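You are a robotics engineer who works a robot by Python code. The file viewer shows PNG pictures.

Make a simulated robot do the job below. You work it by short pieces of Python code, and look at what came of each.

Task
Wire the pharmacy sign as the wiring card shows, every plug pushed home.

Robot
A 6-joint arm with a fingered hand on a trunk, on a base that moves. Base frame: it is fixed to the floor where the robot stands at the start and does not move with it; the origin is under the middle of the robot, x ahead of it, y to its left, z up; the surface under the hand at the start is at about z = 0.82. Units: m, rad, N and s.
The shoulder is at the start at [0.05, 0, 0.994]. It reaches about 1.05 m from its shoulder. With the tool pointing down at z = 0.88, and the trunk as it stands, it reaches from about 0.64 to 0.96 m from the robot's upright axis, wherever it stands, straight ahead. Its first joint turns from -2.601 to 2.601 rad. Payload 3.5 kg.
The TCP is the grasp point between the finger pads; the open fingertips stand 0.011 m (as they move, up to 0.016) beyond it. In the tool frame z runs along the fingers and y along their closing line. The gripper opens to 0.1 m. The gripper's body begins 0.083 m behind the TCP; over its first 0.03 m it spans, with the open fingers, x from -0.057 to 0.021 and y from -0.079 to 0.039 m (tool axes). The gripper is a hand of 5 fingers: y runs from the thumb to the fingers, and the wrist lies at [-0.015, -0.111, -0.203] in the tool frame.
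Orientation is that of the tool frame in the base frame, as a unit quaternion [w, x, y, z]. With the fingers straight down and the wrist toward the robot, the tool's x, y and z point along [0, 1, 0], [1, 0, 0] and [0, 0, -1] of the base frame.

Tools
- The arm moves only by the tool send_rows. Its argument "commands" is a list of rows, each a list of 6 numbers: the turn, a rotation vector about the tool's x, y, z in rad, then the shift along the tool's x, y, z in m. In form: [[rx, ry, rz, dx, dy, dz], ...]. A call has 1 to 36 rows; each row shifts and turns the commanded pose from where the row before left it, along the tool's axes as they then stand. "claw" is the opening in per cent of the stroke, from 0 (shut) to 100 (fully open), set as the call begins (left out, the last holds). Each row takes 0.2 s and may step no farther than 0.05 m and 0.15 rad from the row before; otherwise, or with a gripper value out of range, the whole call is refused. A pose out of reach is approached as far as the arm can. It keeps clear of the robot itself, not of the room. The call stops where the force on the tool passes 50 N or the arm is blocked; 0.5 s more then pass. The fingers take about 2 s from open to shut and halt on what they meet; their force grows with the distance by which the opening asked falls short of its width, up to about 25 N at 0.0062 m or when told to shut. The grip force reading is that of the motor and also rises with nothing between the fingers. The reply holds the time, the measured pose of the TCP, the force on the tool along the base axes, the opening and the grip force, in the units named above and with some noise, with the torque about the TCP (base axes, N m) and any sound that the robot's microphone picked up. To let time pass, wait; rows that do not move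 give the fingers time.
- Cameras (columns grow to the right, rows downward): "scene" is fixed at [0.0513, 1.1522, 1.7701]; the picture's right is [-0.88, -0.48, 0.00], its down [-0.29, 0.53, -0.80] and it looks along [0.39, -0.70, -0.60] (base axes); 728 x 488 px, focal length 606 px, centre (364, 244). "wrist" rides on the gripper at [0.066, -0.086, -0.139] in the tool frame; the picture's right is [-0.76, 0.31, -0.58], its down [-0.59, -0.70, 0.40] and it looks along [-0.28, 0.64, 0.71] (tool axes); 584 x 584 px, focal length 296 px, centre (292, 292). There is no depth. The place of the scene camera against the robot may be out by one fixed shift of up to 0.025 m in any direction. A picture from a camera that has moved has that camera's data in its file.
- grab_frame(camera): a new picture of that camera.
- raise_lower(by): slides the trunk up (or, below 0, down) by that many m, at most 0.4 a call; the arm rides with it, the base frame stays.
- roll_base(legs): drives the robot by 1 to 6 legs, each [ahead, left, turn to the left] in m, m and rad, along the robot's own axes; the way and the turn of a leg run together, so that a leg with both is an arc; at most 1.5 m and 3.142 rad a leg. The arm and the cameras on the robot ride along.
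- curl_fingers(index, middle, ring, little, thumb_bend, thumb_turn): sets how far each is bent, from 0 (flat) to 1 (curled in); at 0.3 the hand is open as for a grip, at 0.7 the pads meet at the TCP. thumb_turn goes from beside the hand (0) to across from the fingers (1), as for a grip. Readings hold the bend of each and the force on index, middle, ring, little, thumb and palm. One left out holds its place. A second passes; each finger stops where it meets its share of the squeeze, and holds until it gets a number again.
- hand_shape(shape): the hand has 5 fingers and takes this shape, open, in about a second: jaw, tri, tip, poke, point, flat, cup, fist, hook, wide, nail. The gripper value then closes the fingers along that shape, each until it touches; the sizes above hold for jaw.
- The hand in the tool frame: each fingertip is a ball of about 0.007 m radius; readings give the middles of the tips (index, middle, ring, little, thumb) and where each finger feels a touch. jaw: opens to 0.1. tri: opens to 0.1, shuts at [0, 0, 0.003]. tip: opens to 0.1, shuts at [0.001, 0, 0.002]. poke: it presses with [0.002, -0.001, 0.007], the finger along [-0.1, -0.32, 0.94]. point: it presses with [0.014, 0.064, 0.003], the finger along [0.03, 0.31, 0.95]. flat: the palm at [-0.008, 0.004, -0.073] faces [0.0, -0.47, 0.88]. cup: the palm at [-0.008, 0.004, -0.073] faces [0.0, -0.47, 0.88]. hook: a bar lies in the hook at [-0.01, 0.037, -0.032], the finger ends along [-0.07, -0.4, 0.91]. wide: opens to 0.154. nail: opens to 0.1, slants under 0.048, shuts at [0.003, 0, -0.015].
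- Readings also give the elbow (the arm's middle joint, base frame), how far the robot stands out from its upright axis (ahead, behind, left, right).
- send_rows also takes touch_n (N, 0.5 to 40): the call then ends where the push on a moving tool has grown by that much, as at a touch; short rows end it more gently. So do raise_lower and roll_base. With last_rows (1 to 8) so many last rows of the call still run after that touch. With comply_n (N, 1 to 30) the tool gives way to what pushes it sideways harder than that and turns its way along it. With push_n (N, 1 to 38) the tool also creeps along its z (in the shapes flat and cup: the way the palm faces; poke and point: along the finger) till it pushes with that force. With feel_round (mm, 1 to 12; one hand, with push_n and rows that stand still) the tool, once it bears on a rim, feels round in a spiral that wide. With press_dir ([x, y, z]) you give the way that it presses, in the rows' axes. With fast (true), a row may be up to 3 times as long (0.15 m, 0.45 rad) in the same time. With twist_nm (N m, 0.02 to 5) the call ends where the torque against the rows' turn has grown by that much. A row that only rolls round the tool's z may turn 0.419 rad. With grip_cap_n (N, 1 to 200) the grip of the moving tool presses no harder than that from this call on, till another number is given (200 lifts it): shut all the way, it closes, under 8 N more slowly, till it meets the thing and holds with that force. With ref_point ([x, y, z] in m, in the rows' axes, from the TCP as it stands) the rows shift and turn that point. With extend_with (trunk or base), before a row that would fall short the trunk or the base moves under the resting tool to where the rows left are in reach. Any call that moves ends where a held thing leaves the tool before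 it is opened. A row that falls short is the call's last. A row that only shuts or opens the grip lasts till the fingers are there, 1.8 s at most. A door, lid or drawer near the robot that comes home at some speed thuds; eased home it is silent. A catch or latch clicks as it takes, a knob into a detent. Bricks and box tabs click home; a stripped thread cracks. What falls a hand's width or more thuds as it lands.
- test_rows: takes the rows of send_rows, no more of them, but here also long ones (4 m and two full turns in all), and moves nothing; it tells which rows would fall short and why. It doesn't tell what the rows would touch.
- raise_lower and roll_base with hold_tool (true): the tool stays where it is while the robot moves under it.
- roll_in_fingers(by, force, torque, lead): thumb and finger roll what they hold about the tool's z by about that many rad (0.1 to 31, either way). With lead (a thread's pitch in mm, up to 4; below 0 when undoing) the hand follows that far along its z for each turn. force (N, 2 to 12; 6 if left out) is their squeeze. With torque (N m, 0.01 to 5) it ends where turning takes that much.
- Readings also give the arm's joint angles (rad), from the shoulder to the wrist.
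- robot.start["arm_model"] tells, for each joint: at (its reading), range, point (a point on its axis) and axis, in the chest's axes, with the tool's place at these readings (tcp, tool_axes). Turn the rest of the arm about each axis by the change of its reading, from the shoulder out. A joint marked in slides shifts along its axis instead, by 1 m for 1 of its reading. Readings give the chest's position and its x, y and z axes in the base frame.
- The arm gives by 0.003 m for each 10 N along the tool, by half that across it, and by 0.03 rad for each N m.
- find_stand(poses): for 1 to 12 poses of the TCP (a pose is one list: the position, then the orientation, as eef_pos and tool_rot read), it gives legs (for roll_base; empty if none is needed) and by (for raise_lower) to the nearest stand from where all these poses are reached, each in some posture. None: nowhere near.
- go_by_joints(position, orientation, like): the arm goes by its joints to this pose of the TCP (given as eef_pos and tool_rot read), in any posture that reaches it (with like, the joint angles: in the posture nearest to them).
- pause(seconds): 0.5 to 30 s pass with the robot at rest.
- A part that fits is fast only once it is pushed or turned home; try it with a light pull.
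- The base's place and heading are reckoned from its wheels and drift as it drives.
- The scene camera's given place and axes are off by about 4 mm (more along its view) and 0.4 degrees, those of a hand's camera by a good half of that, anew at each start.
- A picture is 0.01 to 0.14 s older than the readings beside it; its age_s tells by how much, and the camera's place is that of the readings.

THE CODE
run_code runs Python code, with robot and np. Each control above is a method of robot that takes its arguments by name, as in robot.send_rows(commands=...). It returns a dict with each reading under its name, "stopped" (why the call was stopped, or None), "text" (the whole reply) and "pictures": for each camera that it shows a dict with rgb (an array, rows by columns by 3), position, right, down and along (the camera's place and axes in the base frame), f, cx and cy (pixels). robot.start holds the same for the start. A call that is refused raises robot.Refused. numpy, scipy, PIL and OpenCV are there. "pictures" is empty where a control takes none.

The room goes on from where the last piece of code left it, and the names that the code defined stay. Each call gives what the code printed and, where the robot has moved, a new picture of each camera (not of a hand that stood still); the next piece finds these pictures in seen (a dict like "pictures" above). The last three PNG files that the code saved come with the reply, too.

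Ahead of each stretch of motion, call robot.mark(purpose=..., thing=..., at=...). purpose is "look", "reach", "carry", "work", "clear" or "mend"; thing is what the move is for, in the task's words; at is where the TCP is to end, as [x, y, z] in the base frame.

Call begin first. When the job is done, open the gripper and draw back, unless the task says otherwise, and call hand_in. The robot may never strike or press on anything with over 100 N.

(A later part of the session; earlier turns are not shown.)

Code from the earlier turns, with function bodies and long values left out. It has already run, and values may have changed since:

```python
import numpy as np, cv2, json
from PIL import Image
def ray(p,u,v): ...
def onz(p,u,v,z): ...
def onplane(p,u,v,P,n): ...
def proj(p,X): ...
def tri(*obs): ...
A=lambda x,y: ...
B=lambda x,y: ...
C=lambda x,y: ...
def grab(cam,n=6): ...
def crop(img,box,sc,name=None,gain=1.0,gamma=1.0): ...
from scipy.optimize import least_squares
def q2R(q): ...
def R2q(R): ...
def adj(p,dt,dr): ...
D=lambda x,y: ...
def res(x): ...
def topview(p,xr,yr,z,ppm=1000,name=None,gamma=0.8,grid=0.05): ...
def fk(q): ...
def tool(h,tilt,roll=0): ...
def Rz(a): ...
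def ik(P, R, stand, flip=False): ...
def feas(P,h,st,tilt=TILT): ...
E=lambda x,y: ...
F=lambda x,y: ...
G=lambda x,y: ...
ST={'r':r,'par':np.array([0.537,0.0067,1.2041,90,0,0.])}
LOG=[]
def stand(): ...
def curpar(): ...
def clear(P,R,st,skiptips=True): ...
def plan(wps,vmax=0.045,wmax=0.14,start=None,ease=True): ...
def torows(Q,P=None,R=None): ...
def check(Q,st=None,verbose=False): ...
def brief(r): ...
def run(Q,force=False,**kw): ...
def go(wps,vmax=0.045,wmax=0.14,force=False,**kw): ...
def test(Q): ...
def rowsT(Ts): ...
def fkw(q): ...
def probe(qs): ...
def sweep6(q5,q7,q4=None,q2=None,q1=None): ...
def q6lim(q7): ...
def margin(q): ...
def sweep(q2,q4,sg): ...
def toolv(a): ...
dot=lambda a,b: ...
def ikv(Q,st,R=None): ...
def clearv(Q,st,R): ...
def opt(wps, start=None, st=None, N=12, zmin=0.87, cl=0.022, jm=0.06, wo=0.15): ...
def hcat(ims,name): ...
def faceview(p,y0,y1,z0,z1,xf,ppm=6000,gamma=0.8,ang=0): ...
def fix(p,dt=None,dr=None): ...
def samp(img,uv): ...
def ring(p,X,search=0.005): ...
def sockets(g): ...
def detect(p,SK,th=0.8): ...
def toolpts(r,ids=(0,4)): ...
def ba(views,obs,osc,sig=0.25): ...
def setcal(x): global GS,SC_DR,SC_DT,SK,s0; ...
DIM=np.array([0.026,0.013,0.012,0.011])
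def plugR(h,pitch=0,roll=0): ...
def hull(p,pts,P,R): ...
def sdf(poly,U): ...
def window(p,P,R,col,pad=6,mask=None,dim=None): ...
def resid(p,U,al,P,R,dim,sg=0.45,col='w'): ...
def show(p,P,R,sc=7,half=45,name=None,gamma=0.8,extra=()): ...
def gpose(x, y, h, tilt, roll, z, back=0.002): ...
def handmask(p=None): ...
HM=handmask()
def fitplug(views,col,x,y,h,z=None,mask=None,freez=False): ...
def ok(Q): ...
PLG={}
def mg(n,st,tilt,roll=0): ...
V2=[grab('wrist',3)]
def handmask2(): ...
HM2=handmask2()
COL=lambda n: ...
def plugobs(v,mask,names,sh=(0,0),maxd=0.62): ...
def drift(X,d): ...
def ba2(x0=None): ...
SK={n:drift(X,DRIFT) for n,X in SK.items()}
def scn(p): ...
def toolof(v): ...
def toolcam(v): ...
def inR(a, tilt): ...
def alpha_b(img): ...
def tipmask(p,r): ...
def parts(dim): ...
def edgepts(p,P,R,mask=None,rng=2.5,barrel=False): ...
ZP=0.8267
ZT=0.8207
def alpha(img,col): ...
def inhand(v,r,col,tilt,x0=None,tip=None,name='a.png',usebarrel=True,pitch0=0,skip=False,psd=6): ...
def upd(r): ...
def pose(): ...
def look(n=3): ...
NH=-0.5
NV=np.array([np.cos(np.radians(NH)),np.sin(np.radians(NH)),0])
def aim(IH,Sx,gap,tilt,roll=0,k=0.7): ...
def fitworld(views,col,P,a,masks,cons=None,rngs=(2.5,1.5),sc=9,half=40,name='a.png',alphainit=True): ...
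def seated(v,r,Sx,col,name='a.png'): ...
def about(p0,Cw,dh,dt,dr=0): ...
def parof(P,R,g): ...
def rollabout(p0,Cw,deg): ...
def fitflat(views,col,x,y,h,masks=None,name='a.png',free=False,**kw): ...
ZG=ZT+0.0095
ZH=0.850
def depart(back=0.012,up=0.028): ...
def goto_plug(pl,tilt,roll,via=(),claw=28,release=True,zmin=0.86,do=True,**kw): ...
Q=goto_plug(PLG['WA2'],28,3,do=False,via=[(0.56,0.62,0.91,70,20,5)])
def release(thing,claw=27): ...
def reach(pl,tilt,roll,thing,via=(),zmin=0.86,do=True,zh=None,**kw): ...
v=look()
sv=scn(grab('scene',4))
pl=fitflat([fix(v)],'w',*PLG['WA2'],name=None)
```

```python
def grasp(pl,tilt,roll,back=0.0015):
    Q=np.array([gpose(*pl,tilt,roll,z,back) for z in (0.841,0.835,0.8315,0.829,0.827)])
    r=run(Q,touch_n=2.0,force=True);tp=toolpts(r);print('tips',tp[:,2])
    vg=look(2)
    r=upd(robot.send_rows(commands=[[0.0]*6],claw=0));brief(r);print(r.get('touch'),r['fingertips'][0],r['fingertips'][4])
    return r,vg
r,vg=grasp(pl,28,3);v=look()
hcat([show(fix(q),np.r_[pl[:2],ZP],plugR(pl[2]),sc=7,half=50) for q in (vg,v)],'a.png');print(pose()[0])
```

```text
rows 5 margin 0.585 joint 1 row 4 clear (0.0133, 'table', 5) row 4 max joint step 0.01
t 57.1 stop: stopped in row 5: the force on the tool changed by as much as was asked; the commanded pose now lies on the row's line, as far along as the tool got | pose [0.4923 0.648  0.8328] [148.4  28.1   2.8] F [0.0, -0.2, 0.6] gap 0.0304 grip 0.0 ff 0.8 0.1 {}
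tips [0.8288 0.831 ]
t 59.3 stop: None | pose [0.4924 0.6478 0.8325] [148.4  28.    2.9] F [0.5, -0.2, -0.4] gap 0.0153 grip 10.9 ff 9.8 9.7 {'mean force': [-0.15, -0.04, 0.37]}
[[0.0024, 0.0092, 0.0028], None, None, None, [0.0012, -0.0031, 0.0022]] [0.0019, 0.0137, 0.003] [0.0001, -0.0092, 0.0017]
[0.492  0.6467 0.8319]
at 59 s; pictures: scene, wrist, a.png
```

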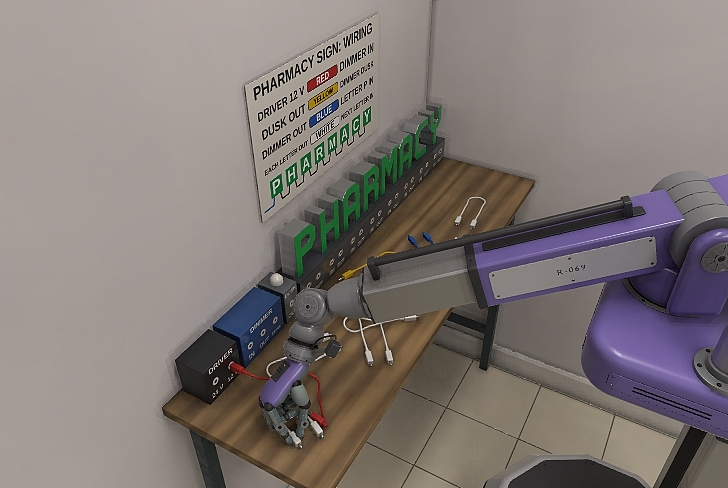

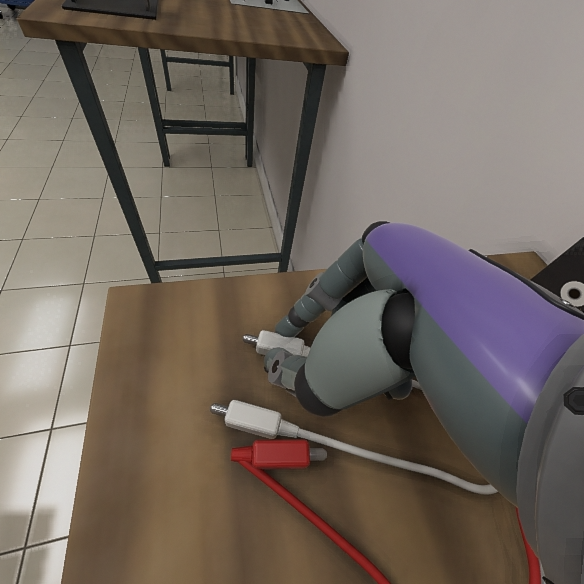

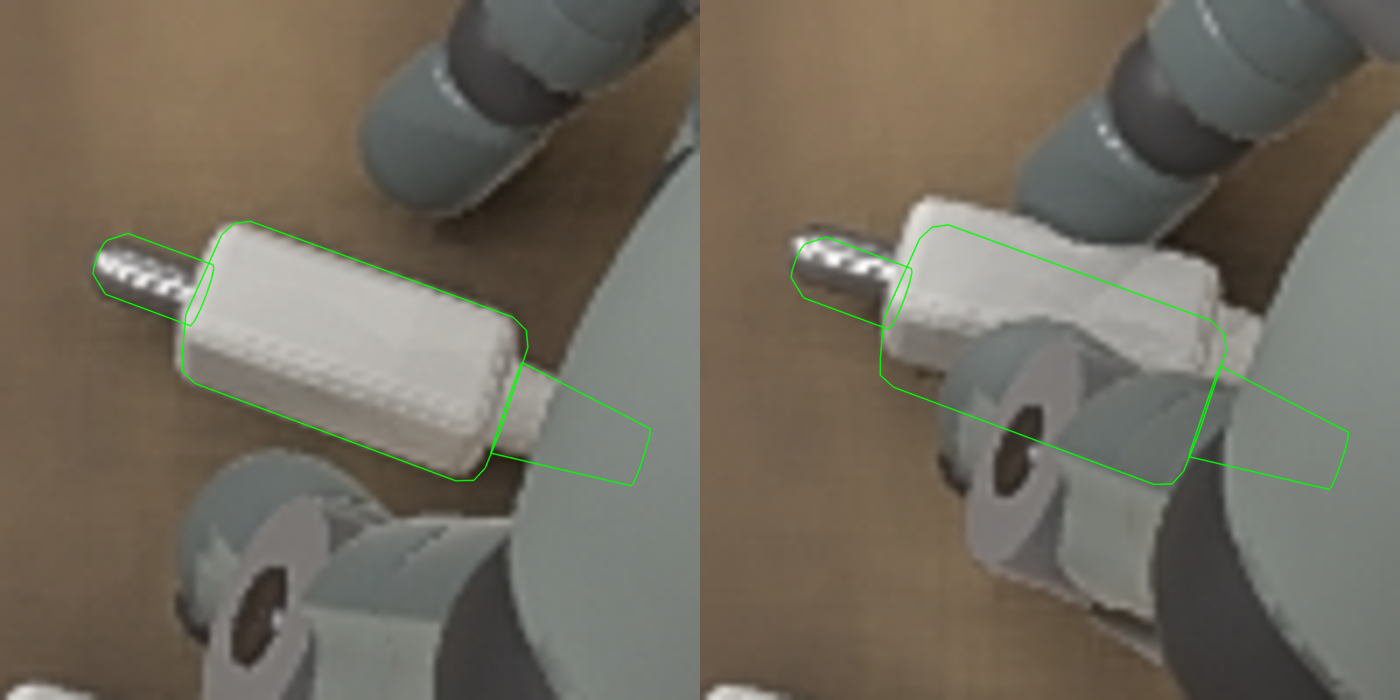

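```python
def base_fit(v,r,pl,tilt,col):
    p=fix(v);Pt,Rt=toolof(v);tc=[Pt+Rt@np.array(r['touch'][i]) for i in (0,4)];mid=(tc[0]+tc[1])/2
    cons=lambda x:np.r_[(x[2]-ZP-0.0004)/0.0003,x[4]/1.5,x[5]/8]
    x,ims=fitworld([p],col,[mid[0],mid[1],ZP],[pl[2],0,0],[tipmask(toolcam(v),r)],cons,name=None)
    R=plugR(*x[3:]);print('on table: c(tool)',np.round(Rt.T@(x[:3]-Pt)*1000,1),'dyaw %.1f'%(x[3]-pl[2]),'roll %.1f'%x[5],'pinch in plug',np.round((mid-x[:3])@R*1000,1))
    return Rt.T@(x[:3]-Pt),ims[0]
c0,im0=base_fit(v,r,pl,28,'w')
def pre(n,d=0.045,tilt=28,roll=0): return np.r_[SK[n]-NV*d-tool(NH,tilt,roll)@[0.0235,0.003,0.017],NH,tilt,roll]
p=curpar();a=p.copy();a[2]+=0.02
g=pre('Yin');print(g)
Q1=opt([(0.50,0.645,0.98,125,24,3),(0.55,0.52,1.12,70,24,0),(0.62,0.2,1.125,20,26,0),(0.635,0.01,1.10,0,28,0)],start=a,zmin=0.85,N=16)
Q=np.vstack([a,plan(list(Q1[1::2])+[(0.635,-0.08,1.055,0,28,0),(0.62,-0.21,0.965,0,28,0),(0.603,-0.33,0.885,0,28,0),g],start=a)])
check(Q,verbose=True);Image.fromarray(im0).save('a.png')
```

```text
on table: c(tool) [1.  2.6 6. ] dyaw 7.5 roll -4.3 pinch in plug [-1.  -0.7  3.4]
[ 0.5952 -0.3598  0.8681 -0.5    28.      0.    ]
rows 34 margin 0.068 joint 3 row 14 clear (0.0357, 'table', 5) row 0 max joint step 0.21
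[  0.492   0.647   0.852 148.336  27.968   2.917] [-0.47  1.28  0.    0.16  0.78 -1.06 -0.69] (0.0357, 'table', 5)
[  0.493   0.647   0.879 144.367  26.857   2.956] [-0.48  1.32  0.    0.14  0.74 -1.03 -0.6 ] (0.0633, 'table', 5)
[  0.495   0.646   0.923 136.85   25.359   2.99 ] [-0.5   1.39  0.    0.12  0.65 -0.98 -0.42] (0.1087, 'table', 5)
[  0.498   0.645   0.962 128.897  24.437   2.979] [-0.52  1.45  0.    0.09  0.54 -0.94 -0.22] (0.1295, 'boxes', 6)
[  0.502   0.643   0.995 120.931  24.      2.949] [-0.53  1.51  0.    0.08  0.42 -0.92 -0.01] (0.1487, 'boxes', 6)
[  0.507   0.636   1.024 112.98   24.      2.656] [-0.55  1.56  0.    0.07  0.31 -0.91  0.19] (0.1685, 'boxes', 5)
[  0.514   0.622   1.05  105.039  24.      2.12 ] [-0.55  1.61  0.    0.05  0.19 -0.91  0.37] (0.1859, 'boxes', 5)
[ 0.521  0.604  1.074 97.105 24.     1.505] [-0.55  1.65  0.    0.04  0.07 -0.93  0.55] (0.1869, 'back', 2)
[ 0.529  0.582  1.094 89.172 24.     0.878] [-0.54  1.69  0.    0.03 -0.05 -0.96  0.71] (0.1796, 'back', 2)
[ 0.537  0.558  1.109 81.231 24.     0.35 ] [-0.54  1.72  0.    0.03 -0.16 -0.99  0.87] (0.1725, 'back', 2)
[ 0.546  0.531  1.119 73.281 24.     0.028] [-0.52  1.74  0.    0.02 -0.25 -1.03  1.01] (0.1654, 'back', 2)
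[ 0.556  0.5    1.121 65.323 24.05   0.008] [-0.5   1.75  0.    0.02 -0.33 -1.07  1.13] (0.1578, 'back', 2)
[ 0.566  0.463  1.122 57.365 24.173  0.   ] [-0.46  1.75  0.    0.02 -0.4  -1.1   1.24] (0.15, 'back', 2)
[ 0.578  0.421  1.123 49.879 24.39   0.   ] [-0.41  1.75  0.    0.01 -0.45 -1.13  1.31] (0.1417, 'back', 2)
[ 0.588  0.377  1.124 43.298 24.676  0.   ] [-0.35  1.75  0.    0.01 -0.48 -1.16  1.37] (0.1343, 'back', 2)
[ 0.598  0.334  1.124 37.124 24.976  0.   ] [-0.29  1.75  0.    0.02 -0.5  -1.17  1.42] (0.1276, 'back', 2)
[ 0.606  0.29   1.125 31.324 25.3    0.   ] [-0.22  1.75  0.    0.02 -0.52 -1.18  1.45] (0.1219, 'back', 2)
[ 0.614  0.246  1.125 25.644 25.632  0.   ] [-0.16  1.75  0.    0.02 -0.54 -1.19  1.49] (0.1176, 'back', 2)
[ 0.62   0.202  1.125 20.174 25.985  0.   ] [-0.09  1.74  0.    0.03 -0.56 -1.2   1.52] (0.1145, 'back', 2)
[ 0.625  0.157  1.123 14.924 26.382  0.   ] [-0.03  1.74  0.    0.04 -0.57 -1.2   1.55] (0.1125, 'back', 2)
[ 0.629  0.113  1.118  9.976 26.819  0.   ] [ 0.04  1.72  0.    0.05 -0.58 -1.2   1.59] (0.1108, 'back', 0)
[ 0.632  0.069  1.112  4.877 27.378  0.   ] [ 0.1   1.71  0.    0.06 -0.6  -1.19  1.63] (0.1068, 'letters', 0)
[ 0.634  0.025  1.103  1.503 27.796  0.   ] [ 0.17  1.68  0.    0.07 -0.6  -1.16  1.64] (0.0975, 'letters', 1)
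[ 0.635 -0.017  1.088  0.596 27.918  0.   ] [ 0.24  1.66  0.    0.08 -0.58 -1.11  1.61] (0.0842, 'letters', 1)
[ 0.635 -0.057  1.068  0.09  27.987  0.   ] [ 0.3   1.62  0.    0.09 -0.56 -1.04  1.57] (0.068, 'letters', 1)
[ 0.635 -0.096  1.046  0.    28.     0.   ] [ 0.37  1.58  0.    0.1  -0.54 -0.98  1.54] (0.0534, 'letters', 1)
[ 0.631 -0.133  1.021  0.    28.     0.   ] [ 0.43  1.54  0.    0.11 -0.52 -0.91  1.5 ] (0.0463, 'letters', 1)
[ 0.626 -0.168  0.995  0.    28.     0.   ] [ 0.48  1.5   0.    0.12 -0.5  -0.85  1.46] (0.0504, 'letters', 1)
[ 0.621 -0.204  0.969  0.    28.     0.   ] [ 0.54  1.46  0.    0.14 -0.47 -0.78  1.42] (0.0558, 'letters', 1)
[ 0.616 -0.241  0.944  0.    28.     0.   ] [ 0.59  1.42  0.    0.16 -0.45 -0.73  1.37] (0.0604, 'letters', 1)
[ 0.612 -0.277  0.919  0.    28.     0.   ] [ 0.64  1.39  0.    0.18 -0.42 -0.68  1.32] (0.0651, 'letters', 1)
[ 0.606 -0.314  0.895  0.    28.     0.   ] [ 0.69  1.36  0.    0.2  -0.39 -0.63  1.27] (0.0669, 'base', 2)
[ 0.6   -0.345  0.877 -0.171 28.     0.   ] [ 0.73  1.34  0.    0.22 -0.36 -0.6   1.23] (0.0614, 'table', 5)
[ 0.595 -0.36   0.868 -0.5   28.     0.   ] [ 0.75  1.33  0.    0.23 -0.35 -0.58  1.21] (0.053, 'table', 5)
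at 59 s; pictures: a.png
```

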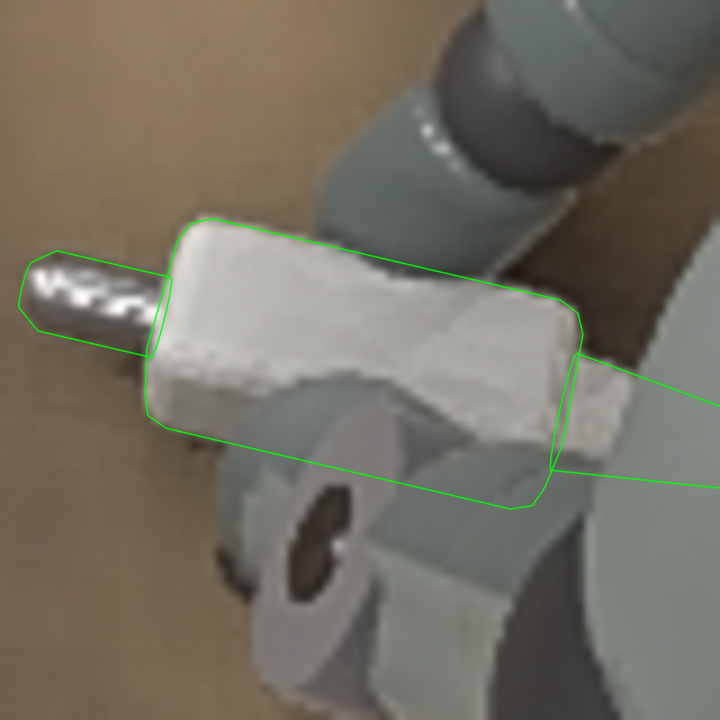

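```python
robot.mark(purpose="carry",thing="white lead for C OUT to Y IN, first plug",at=[float(k) for k in g[:3]])
Q=plan([a,(0.50,0.645,0.98,125,24,3),(0.535,0.59,1.125,80,24,0)])
if check(Q) and ok(Q): r=run(Q)
```

```text
rows 11 margin 0.213 joint 3 row 10 clear (0.0418, 'table', 5) row 0 max joint step 0.20
rows 11 margin 0.213 joint 3 row 10 clear (0.0418, 'table', 5) row 0 max joint step 0.20
t 62.2 stop: None | pose [0.5347 0.5902 1.1265] [79.8 24.2 -0.1] F [-0.2, 0.0, -0.1] gap 0.0068 grip 10.8 ff 10.2 10.4 {}
at 63 s; pictures: scene, wrist
```

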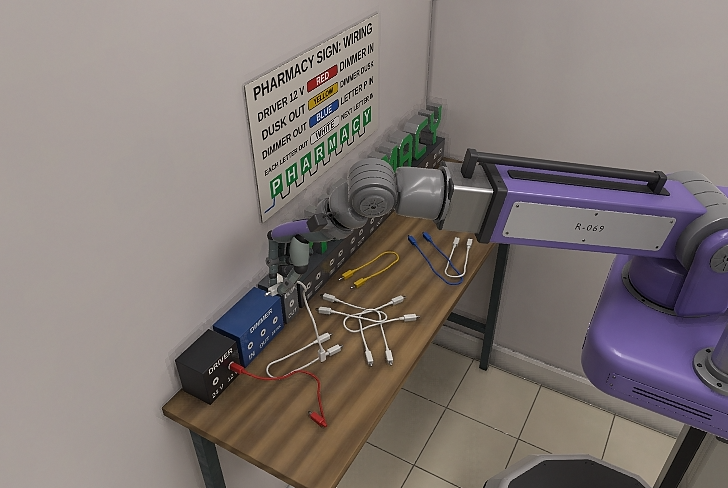

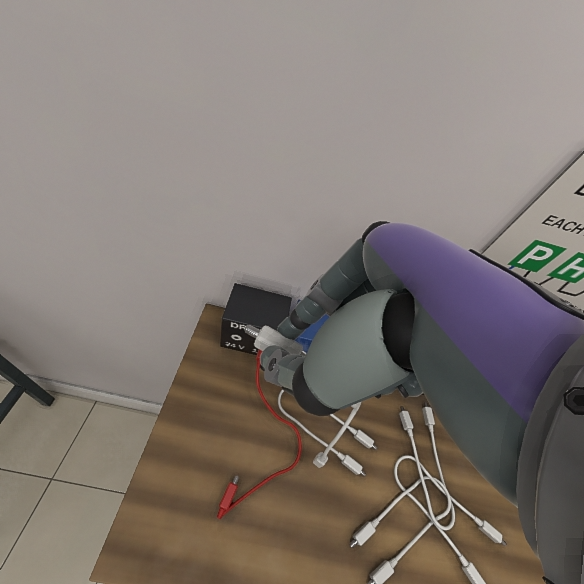

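```python
VL=look();sv=scn(grab('scene',4));TCH=[r['touch']]
X,e=tri((sv,323,357),(fix(VL),320,461));print(X,e,X-pose()[0])
hang=pose()[0][2]-X[2]+0.023;zt=ZT+hang;print('touchdown TCP z',zt)
Q1=opt([(0.62,0.2,zt+0.055,20,26,0),(0.635,0.01,zt+0.035,0,28,0)],zmin=0.85,N=12)
Q=plan(list(Q1[1:-1:2])+[Q1[-1],(0.635,-0.08,zt-0.008,0,28,0),(0.62,-0.21,0.965,0,28,0),(0.603,-0.33,0.885,0,28,0),g])
if e[0]<0.004 and check(Q) and ok(Q):
    r=run(Q);v=look();TCH.append(r['touch']);print(r['touch'])
```

```text
[0.5302 0.4926 0.8698] [0.0008, 0.0008] [-0.0051 -0.0978 -0.2559]
touchdown TCP z 1.0996349832898291
rows 25 margin 0.106 joint 3 row 4 clear (0.0509, 'letters', 1) row 17 max joint step 0.09
rows 25 margin 0.106 joint 3 row 4 clear (0.0509, 'letters', 1) row 17 max joint step 0.09
t 73.1 stop: None | pose [ 0.595  -0.3581  0.8687] [-0.3 27.9 -0.3] F [0.4, 1.1, 0.0] gap 0.0053 grip 10.7 ff 10.3 10.3 {}
[[0.0016, 0.0078, 0.0031], None, None, None, [0.0022, -0.0056, 0.0031]]
at 73 s; pictures: scene, wrist
```

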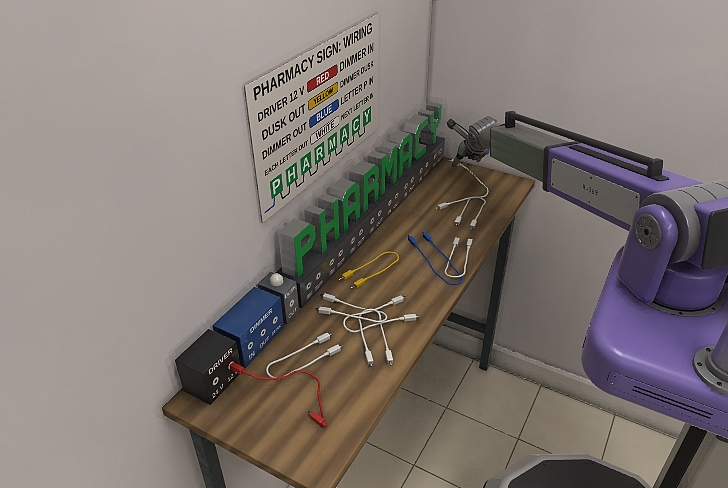

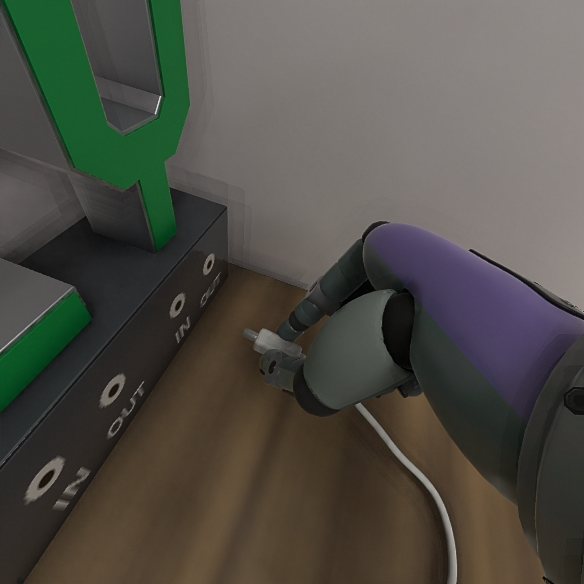

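```python
def locsock(v,n,th=0.85,skip=()):
    p=fix(v);d={k:o for k,o in detect(p,{k:X for k,X in SK.items() if np.linalg.norm(X-SK[n])<0.2 and k not in skip},th).items()}
    f=lambda e:np.r_[np.concatenate([(proj(p,SK[k]+e)-o[0])/(0.25 if k==n else 0.5) for k,o in d.items()]),e/[0.001,0.002,0.0008]]
    o=least_squares(f,np.zeros(3),x_scale=0.001);print('socket',n,'offset mm',np.round(o.x*1000,1),{k:round(c[1],2) for k,c in d.items()},'rms %.2f'%np.sqrt(np.mean(o.fun**2)))
    return SK[n]+o.x
def inhand2(v,r,col,tilt,c0,roll=0,usebarrel=True,tip=None,name='a.png',x0=None,yaw0=0,pit0=1.5):
    p=toolcam(v);tc=[np.array(r['touch'][0]),np.array(r['touch'][4])];mask=tipmask(p,r)
    x=np.r_[c0,yaw0,pit0,-4] if x0 is None else np.array(x0,float)
    AL=alpha(v['rgb'],col);AB=alpha_b(v['rgb']);t=parts(DIM)[2];b=parts(DIM)[0]
    def pri(x):
        R=inR(x[3:],tilt);c=[(t_-x[:3])@R for t_ in tc]
        r3=[(c[0][1]+c[1][1])/2/0.0013,(c[0][0]-c[1][0])/0.0015,(c[0][2]-c[1][2])/0.002,(x[2]-c0[2])/0.0006,(x[3]-yaw0)/3.5,(x[4]-pit0)/2.5,(x[5]+4)/6]
        return np.r_[r3,[] if tip is None else (proj(p,x[:3]+R[:,0]*(DIM[0]/2+DIM[3]))-tip)/0.4]
    rob=lambda a:np.sign(a)*np.sqrt(2*(np.sqrt(1+a*a)-1))
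    for sg,pad in ((1.5,8),(0.7,5)):
        R=inR(x[3:],tilt);hb=hull(p,b,x[:3],R);ht=hull(p,t,x[:3],R)
        u,w=np.meshgrid(np.arange(215,320),np.arange(295,385));U=np.stack([u.ravel(),w.ravel()],1);U=U[~mask[U[:,1],U[:,0]]]
        db,dt_=sdf(hb,U+.5),sdf(ht,U+.5)
        U1=U[(db<pad)&~((dt_<2)&(col=='w'))];U2=U[(dt_<pad-1)&(db>1.5)] if usebarrel else U[:0]
        def f(x):
            R=inR(x[3:],tilt)
            r1=resid(p,U1+.5,AL[U1[:,1],U1[:,0]],x[:3],R,DIM,sg)
            r2=1/(1+np.exp(np.clip(sdf(hull(p,t,x[:3],R),U2+.5)/sg,-30,30)))-AB[U2[:,1],U2[:,0]]
            return np.r_[rob(r1/0.8),rob(r2/1.0),pri(x)]
        x=least_squares(f,x,x_scale=[0.001]*3+[3]*3,max_nfev=25).x
    for rng in (2.2,1.5):
        R=inR(x[3:],tilt);E1=edgepts(p,x[:3],R,mask,rng);E2=edgepts(p,x[:3],R,mask,rng,True) if usebarrel else np.zeros((0,2))
        def f(x):
            R=inR(x[3:],tilt);return np.r_[rob(sdf(hull(p,b,x[:3],R),E1)/0.5)*0.5,rob(sdf(hull(p,t,x[:3],R),E2)/0.7)*0.5,pri(x)]
        o=least_squares(f,x,x_scale=[0.001]*3+[3]*3,max_nfev=25);x=o.x
    R=inR(x[3:],tilt);tp=x[:3]+R[:,0]*(DIM[0]/2+DIM[3])
    print('in hand c',np.round(x[:3]*1000,1),'ypr',np.round(x[3:],1),'contacts',[np.round((t_-x[:3])@R*1000,1).tolist() for t_ in tc],'tip',np.round(tp*1000,1))
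    im=show(p,x[:3],R,sc=8,half=38,gamma=0.7);box=proj(p,x[:3]).astype(int)-38
    for e in np.vstack([E1,E2]): cv2.circle(im,tuple(int(k) for k in (e-box)*8),1,(255,255,0),-1)
    if name: Image.fromarray(im).save(name)
    return dict(x=x,R=R,tip=tp,im=im)
Sx=locsock(v,'Yin');IH=inhand2(v,r,'w',28,c0)
I_=inhand2(VL,LOG[-2],'w',28,c0,name=None,usebarrel=False);hcat([I_['im'],IH['im']],'a.png')
g=aim(IH,Sx,0.004,28);print(g);check(np.array([g,g+np.r_[NV*0.014,0,0,0],about(g+np.r_[NV*0.014,0,0,0],Sx,-7,0)]),verbose=True)
```

```text
socket Yin offset mm [-0.9  0.2  0.3] {'Cout': 0.93, 'Yin': 0.94, 'Yout': 0.92} rms 0.44
in hand c [2.  0.5 6.2] ypr [-5.1  3.4 -3.3] contacts [[-1.0, -7.5, 2.2], [-1.6, 5.8, 3.3]] tip [23.1  2.6 15.8]
in hand c [1.5 2.6 6. ] ypr [ 8.  -0.9 -3.1] contacts [[-1.6, -6.1, 2.0], [-1.0, 5.3, 3.5]] tip [21.7 -0.7 17.1]
[ 0.6363 -0.3621  0.8687  3.097  25.619   0.    ]
rows 3 margin 0.276 joint 3 row 2 clear (0.0126, 'letters', 12) row 2 max joint step 0.22
[ 0.636 -0.362  0.869  3.097 25.619  0.   ] [ 0.72  1.35  0.    0.26 -0.33 -0.62  1.14] (0.0288, 'base', 2)
[ 0.65  -0.362  0.869  3.097 25.619  0.   ] [ 0.71  1.35  0.    0.28 -0.34 -0.63  1.16] (0.0148, 'base', 2)
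[ 0.651 -0.36   0.869 -3.903 25.619  0.   ] [ 0.68  1.35  0.    0.28 -0.48 -0.69  1.38] (0.0126, 'letters', 12)
at 73 s; pictures: a.png
```

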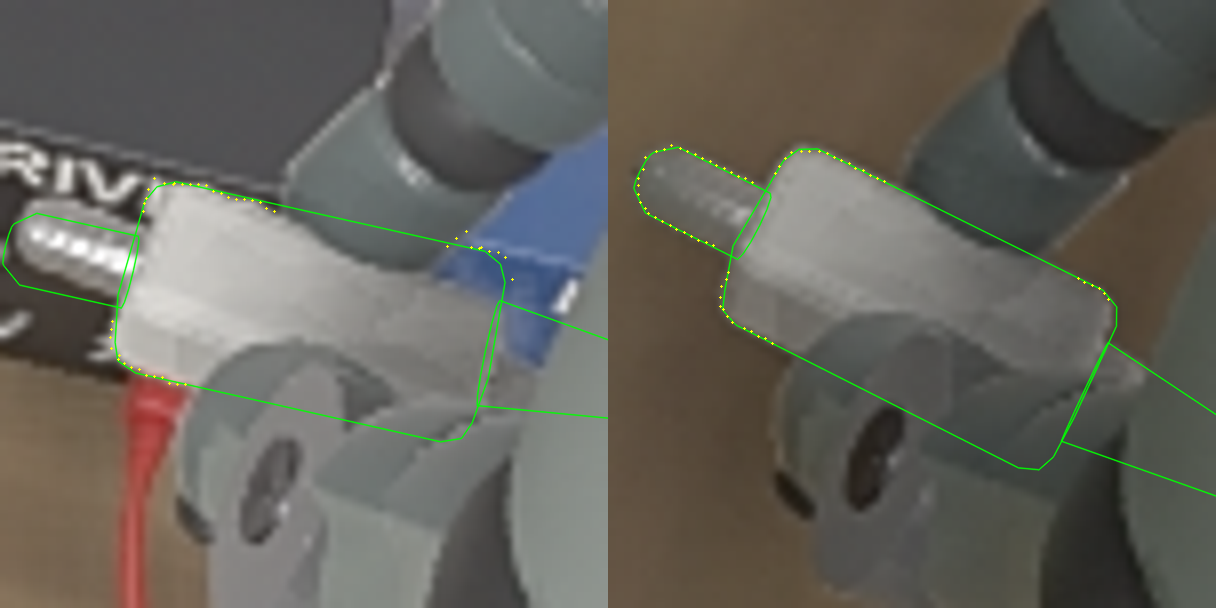

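```python
def aim2(IH,Sx,gap,tilt,roll=0,ytarget=-3.5,h=None,t=None):
    h=NH+np.clip(ytarget-IH['x'][3],-9,5) if h is None else h
    t=tilt-0.7*IH['x'][4] if t is None else t
    return np.r_[Sx-NV*gap-tool(h,t,roll)@IH['tip'],h,t,roll]
def near(IH,Sx,col,tilt,c0,roll=0,**kw):
    g=aim2(IH,Sx,0.006,tilt,roll);a=g.copy();a[:3]-=NV*0.012
    r=run(plan([a,g],vmax=0.022));v=look(4)
    I2=inhand2(v,r,col,tilt,c0,x0=IH['x'],name=None,**kw);Pt,Rt=pose();print('tip-socket mm',np.round((Pt+Rt@I2['tip']-Sx)*1000,1))
    return I2,v
def enter(IH,Sx,thing,tn=3.5):
    p0=curpar();Pt,Rt=pose();e=Pt+Rt@IH['tip']-Sx;gap=-e@NV;p0[:3]-=e+NV*gap
    robot.mark(purpose="work",thing=thing,at=[float(k) for k in p0[:3]+NV*(gap+0.0094)])
    Q=np.array([p0+np.r_[NV*d,0,0,0] for d in np.linspace(0,gap+0.0085,6)[1:]])
    r=run(Q,touch_n=tn,force=True);v=look();Pt,Rt=pose();e=Pt+Rt@IH['tip']-Sx;print('tip-socket mm',np.round(e*1000,1),r.get('heard'))
    return e,v
I2,v=near(IH,Sx,'w',28,c0)
im1=crop(v['rgb'],(200,290,310,400),5.5,gamma=0.7)
if np.linalg.norm(I2['tip']-IH['tip'])<0.003:
    e,v=enter(I2,Sx,"white plug into Y IN")
hcat([I2['im'],im1,crop(v['rgb'],(200,290,310,400),5.5,gamma=0.7)],'a.png');
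```

```text
rows 3 margin 0.343 joint 3 row 2 clear (0.0318, 'base', 2) row 2 max joint step 0.02
t 74.3 stop: None | pose [ 0.6351 -0.3618  0.8659] [ 0.7 25.5  0.1] F [1.1, -0.2, -0.5] gap 0.0078 grip 11.6 ff 9.3 9.3 {}
in hand c [1.5 1.6 6.1] ypr [-4.1  3.1 -2.8] contacts [[-1.7, -6.2, 2.4], [-1.4, 5.4, 3.0]] tip [22.6  3.3 15.9]
tip-socket mm [-4.8 -1.9 -3.3]
rows 5 margin 0.289 joint 3 row 4 clear (0.0171, 'base', 2) row 4 max joint step 0.00
t 75.9 stop: stopped in row 5: the force on the tool changed by as much as was asked; the commanded pose now lies on the row's line, as far along as the tool got | pose [ 0.6436 -0.3597  0.8703] [ 0.9 25.5  0. ] F [-0.1, -0.9, -0.5] gap 0.0066 grip 16.4 ff 15.5 14.7 {}
tip-socket mm [3.4 1.1 2.2] None
at 76 s; pictures: scene, wrist, a.png
```

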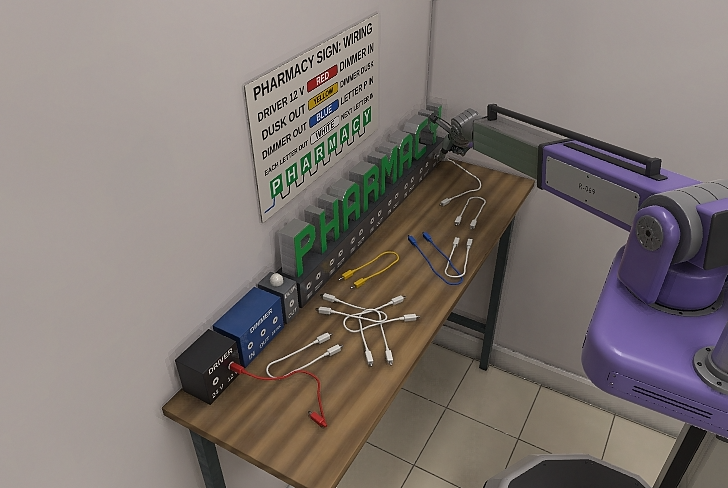

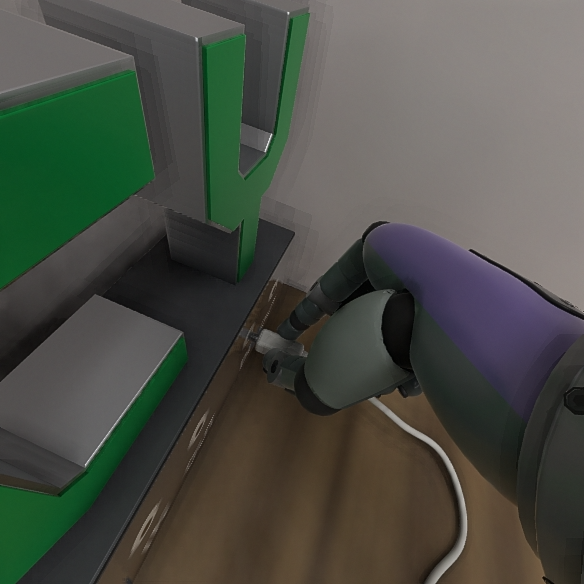

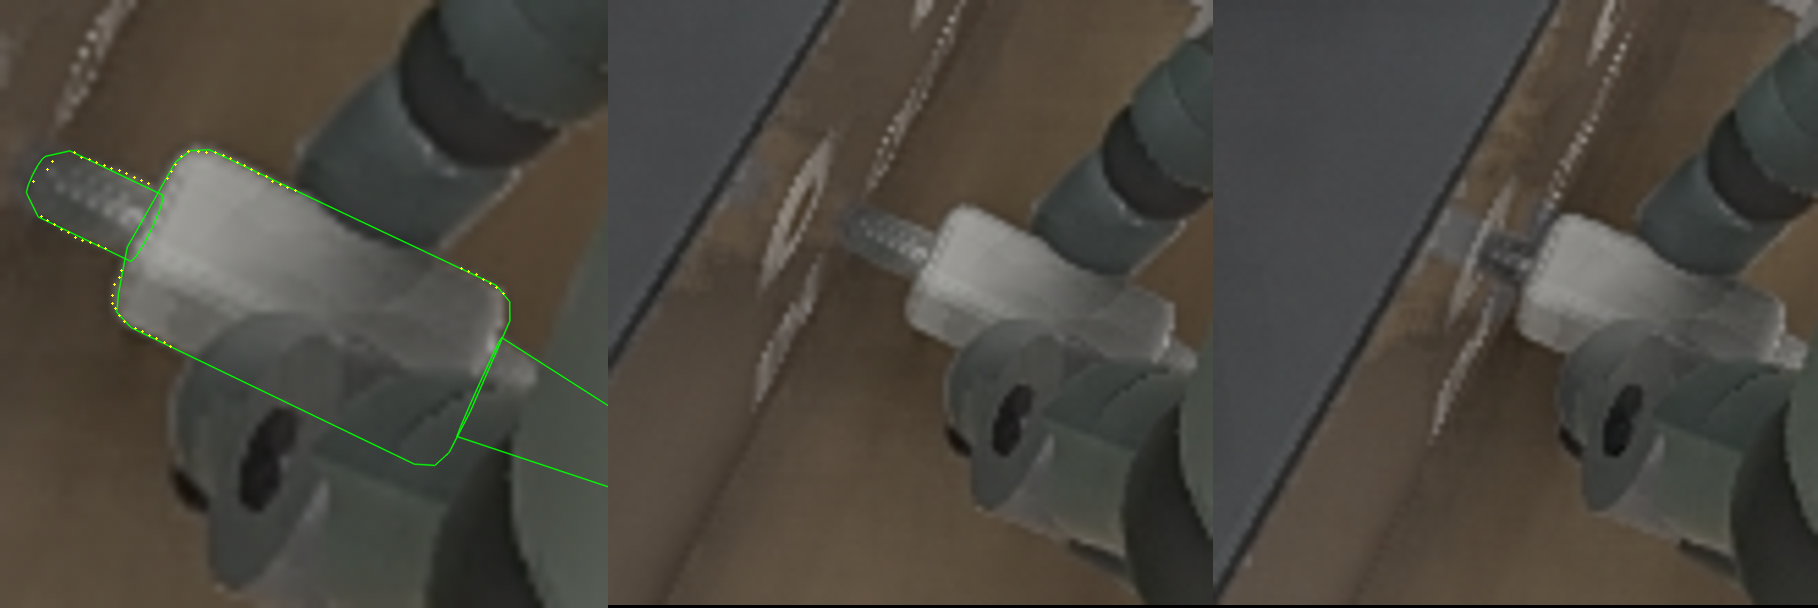

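```python
def push(Sx,dh=-4,dt=0,F=11.0,n=9,shift=(0,0,0)):
    p0=curpar();Cw=Sx+NV*0.003
    ss=[0.3,0.65,1]+[1]*(n-3);Q=np.array([about(p0,Cw,dh*s,dt*s)+np.r_[np.array(shift)*s,0,0,0] for s in ss])
    pdir=[float(k) for k in pose()[1].T@NV]
    r=run(Q,force=True,push_n=F,press_dir=pdir);v=look()
    if 'out of reach' in r['text']: print('OUT OF REACH')
    return r,v
r,v=push(Sx);Pt,Rt=pose();print('tip-socket mm',np.round((Pt+Rt@I2['tip']-Sx)*1000,1))
xs,ims=seated(v,r,Sx,'w',name=None);hcat([ims[0],crop(v['rgb'],(200,290,310,400),6.5,gamma=0.7)],'a.png');
```

```text
rows 9 margin 0.311 joint 3 row 2 clear (0.0207, 'letters', 12) row 2 max joint step 0.04
t 78.2 stop: None | pose [ 0.6477 -0.3591  0.8701] [-3.  25.2  0.4] F [-10.2, -0.6, 1.3] gap 0.0051 grip 25.2 ff 24.7 24.3 {'mean force': [-8.08, -1.18, 0.86]}
tip-socket mm [ 7.8 -1.6  2.4]
tip-socket mm [-2.7 -1.6  0.2] gap mm 9.6 ypr [-28.5 -32.6 -14.8] pinch in plug [ 8.8 -4.9 -5.4]
at 78 s; pictures: scene, wrist, a.png
```

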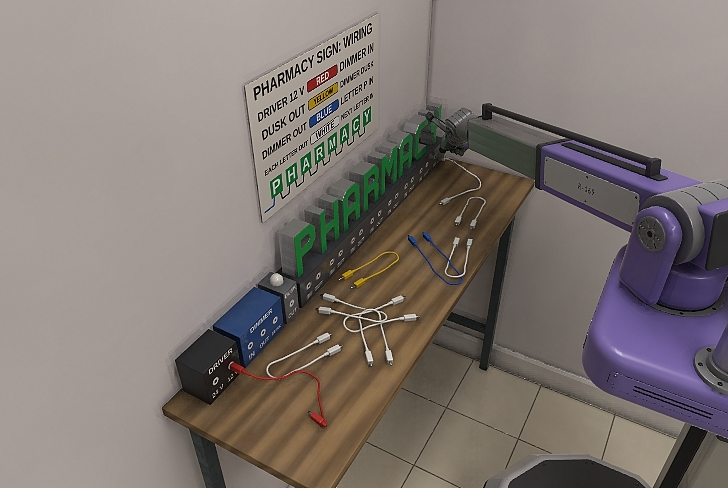

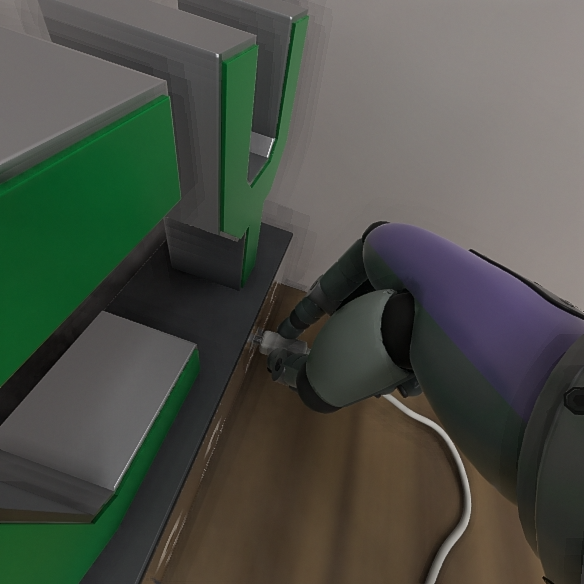

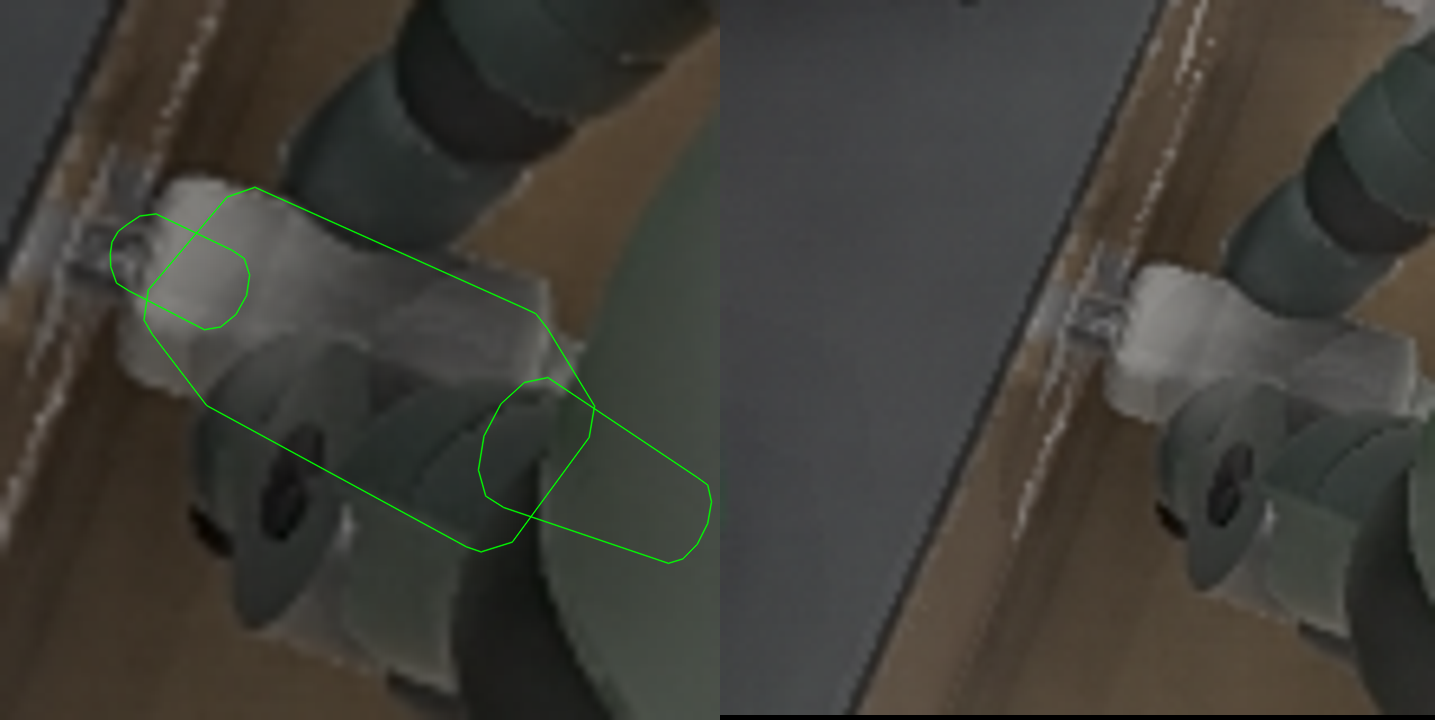

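```python
def seated(v,r,Sx,col,IH,name='a.png',back=0.002):
    p=fix(v);Pt,Rt=toolof(v);tc=[Pt+Rt@np.array(r['touch'][i]) for i in (0,4)];mid=(tc[0]+tc[1])/2
    c=Pt+Rt@IH['x'][:3];cz=c[2]
    def cons(x):
        R=plugR(*x[3:]);t=x[:3]+R[:,0]*(DIM[0]/2+DIM[3]);t=t-R[:,0]*max(0,(t-Sx)@NV)/2
        return np.r_[(t-Sx)[1:]/0.0003,((mid-x[:3])@R)[1]/0.001,(x[2]-cz)/0.0008,x[4]/5,(x[5]+3)/5]*2
    c0_=c-NV*back;c0_[1]=mid[1];d=Sx+NV*0.003-c0_
    x,ims=fitworld([p],col,c0_,[np.degrees(np.arctan2(d[1],d[0])),np.degrees(np.arctan2(d[2],d[0])),-3],[tipmask(toolcam(v),r)],cons,name=name,alphainit=False,rngs=(3,2.2,1.5))
    R=plugR(*x[3:]);t=x[:3]+R[:,0]*(DIM[0]/2+DIM[3]);print('tip-socket mm',np.round((t-Sx)*1000,1),'gap mm %.1f'%((Sx-x[:3]-R[:,0]*DIM[0]/2)@NV*1000),'ypr',np.round(x[3:],1),'pinch in plug',np.round((mid-x[:3])@R*1000,1))
    return x,ims
xs,ims=seated(v,r,Sx,'w',I2);print(r['touch'],r['torque'])
```

```text
tip-socket mm [ 5.1 -0.  -0.1] gap mm 4.3 ypr [-0.5 -3.8 -3. ] pinch in plug [-0.3 -0.5  3.2]
[[0.0006, 0.0091, 0.003], None, None, None, [-0.0005, -0.0027, 0.0024]] [0.03, 0.02, -0.05]
at 78 s; pictures: a.png
```

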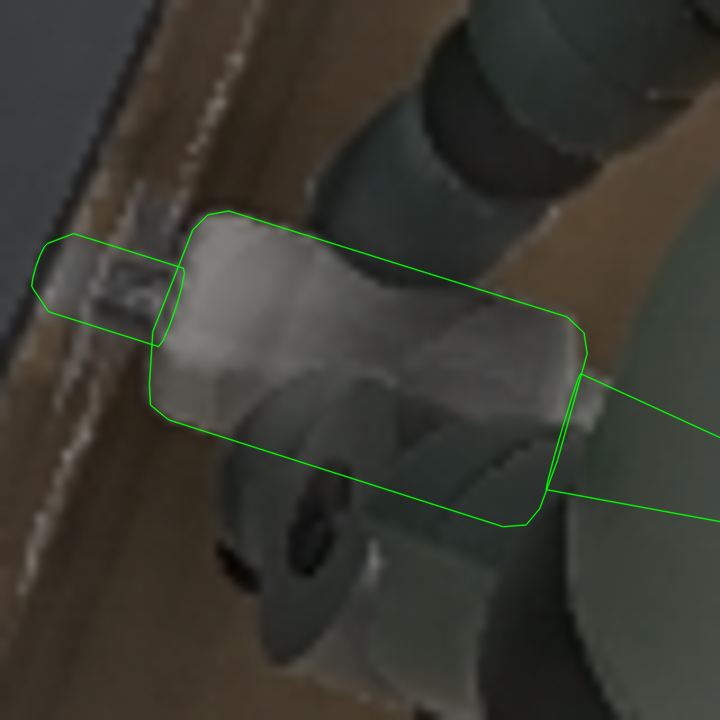

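```python
r,v=push(Sx,dh=0,F=15.0,n=7,shift=(0,0,-0.0015));xs,ims=seated(v,r,Sx,'w',I2);print(r['touch'],r['torque'])
```

```text
rows 7 margin 0.285 joint 3 row 2 clear (0.0154, 'letters', 12) row 2 max joint step 0.00
t 79.8 stop: None | pose [ 0.6513 -0.3584  0.8709] [-3.  25.2  0.4] F [-13.3, 0.2, 2.6] gap 0.0044 grip 25.1 ff 24.2 25.0 {'mean force': [-11.19, 0.39, 2.28], 'heard': 'snap'}
tip-socket mm [10.9 -0.8 -0.1] gap mm -1.5 ypr [-2.2 -4.6 -3.3] pinch in plug [-0.7 -0.4  2.6]
[[0.0009, 0.0087, 0.0034], None, None, None, [-0.0001, -0.0028, 0.003]] [0.0, 0.04, -0.06]
at 80 s; pictures: scene, wrist, a.png
```

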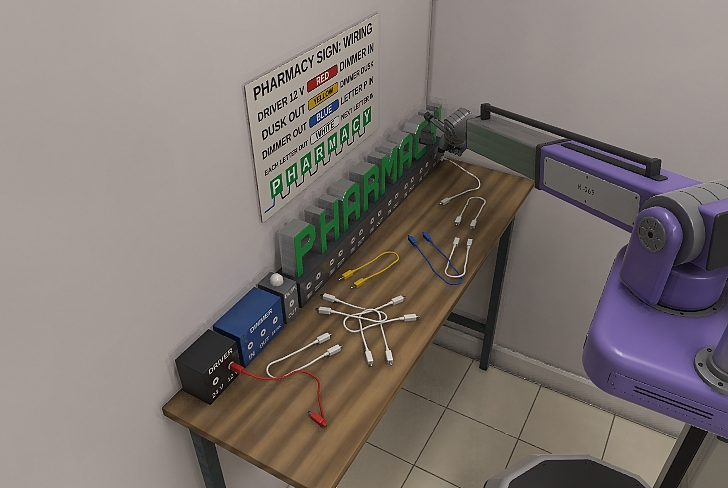

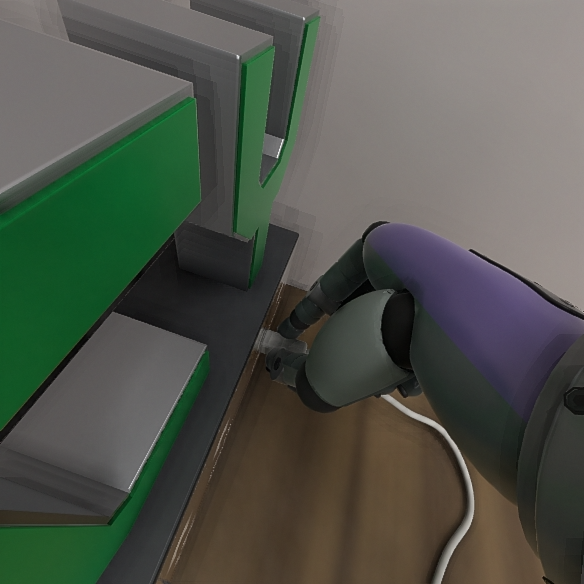

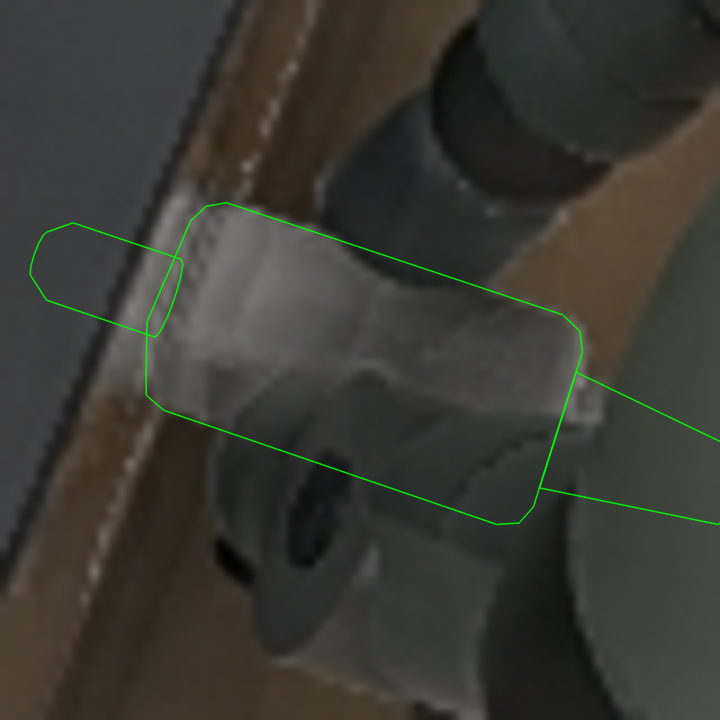

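```python
release("white plug in Y IN");v=look();sv=scn(grab('scene',8))
print(onz(sv,446,202,ZP))
a1=topview(sv,(0.42,0.68),(-0.33,0.03),ZP,2200)
hcat([a1,crop(v['rgb'],(200,290,330,420),4.5,gamma=0.7)],'a.png');
```

```text
t 83.2 stop: None | pose [ 0.6452 -0.3608  0.8934] [-3.1 25.5 -0. ] F [-0.2, -0.5, -0.9] gap 0.0254 grip 0.1 ff 0.0 0.0 {}
[ 0.5604 -0.2002  0.8267]
at 83 s; pictures: scene, wrist, a.png
```

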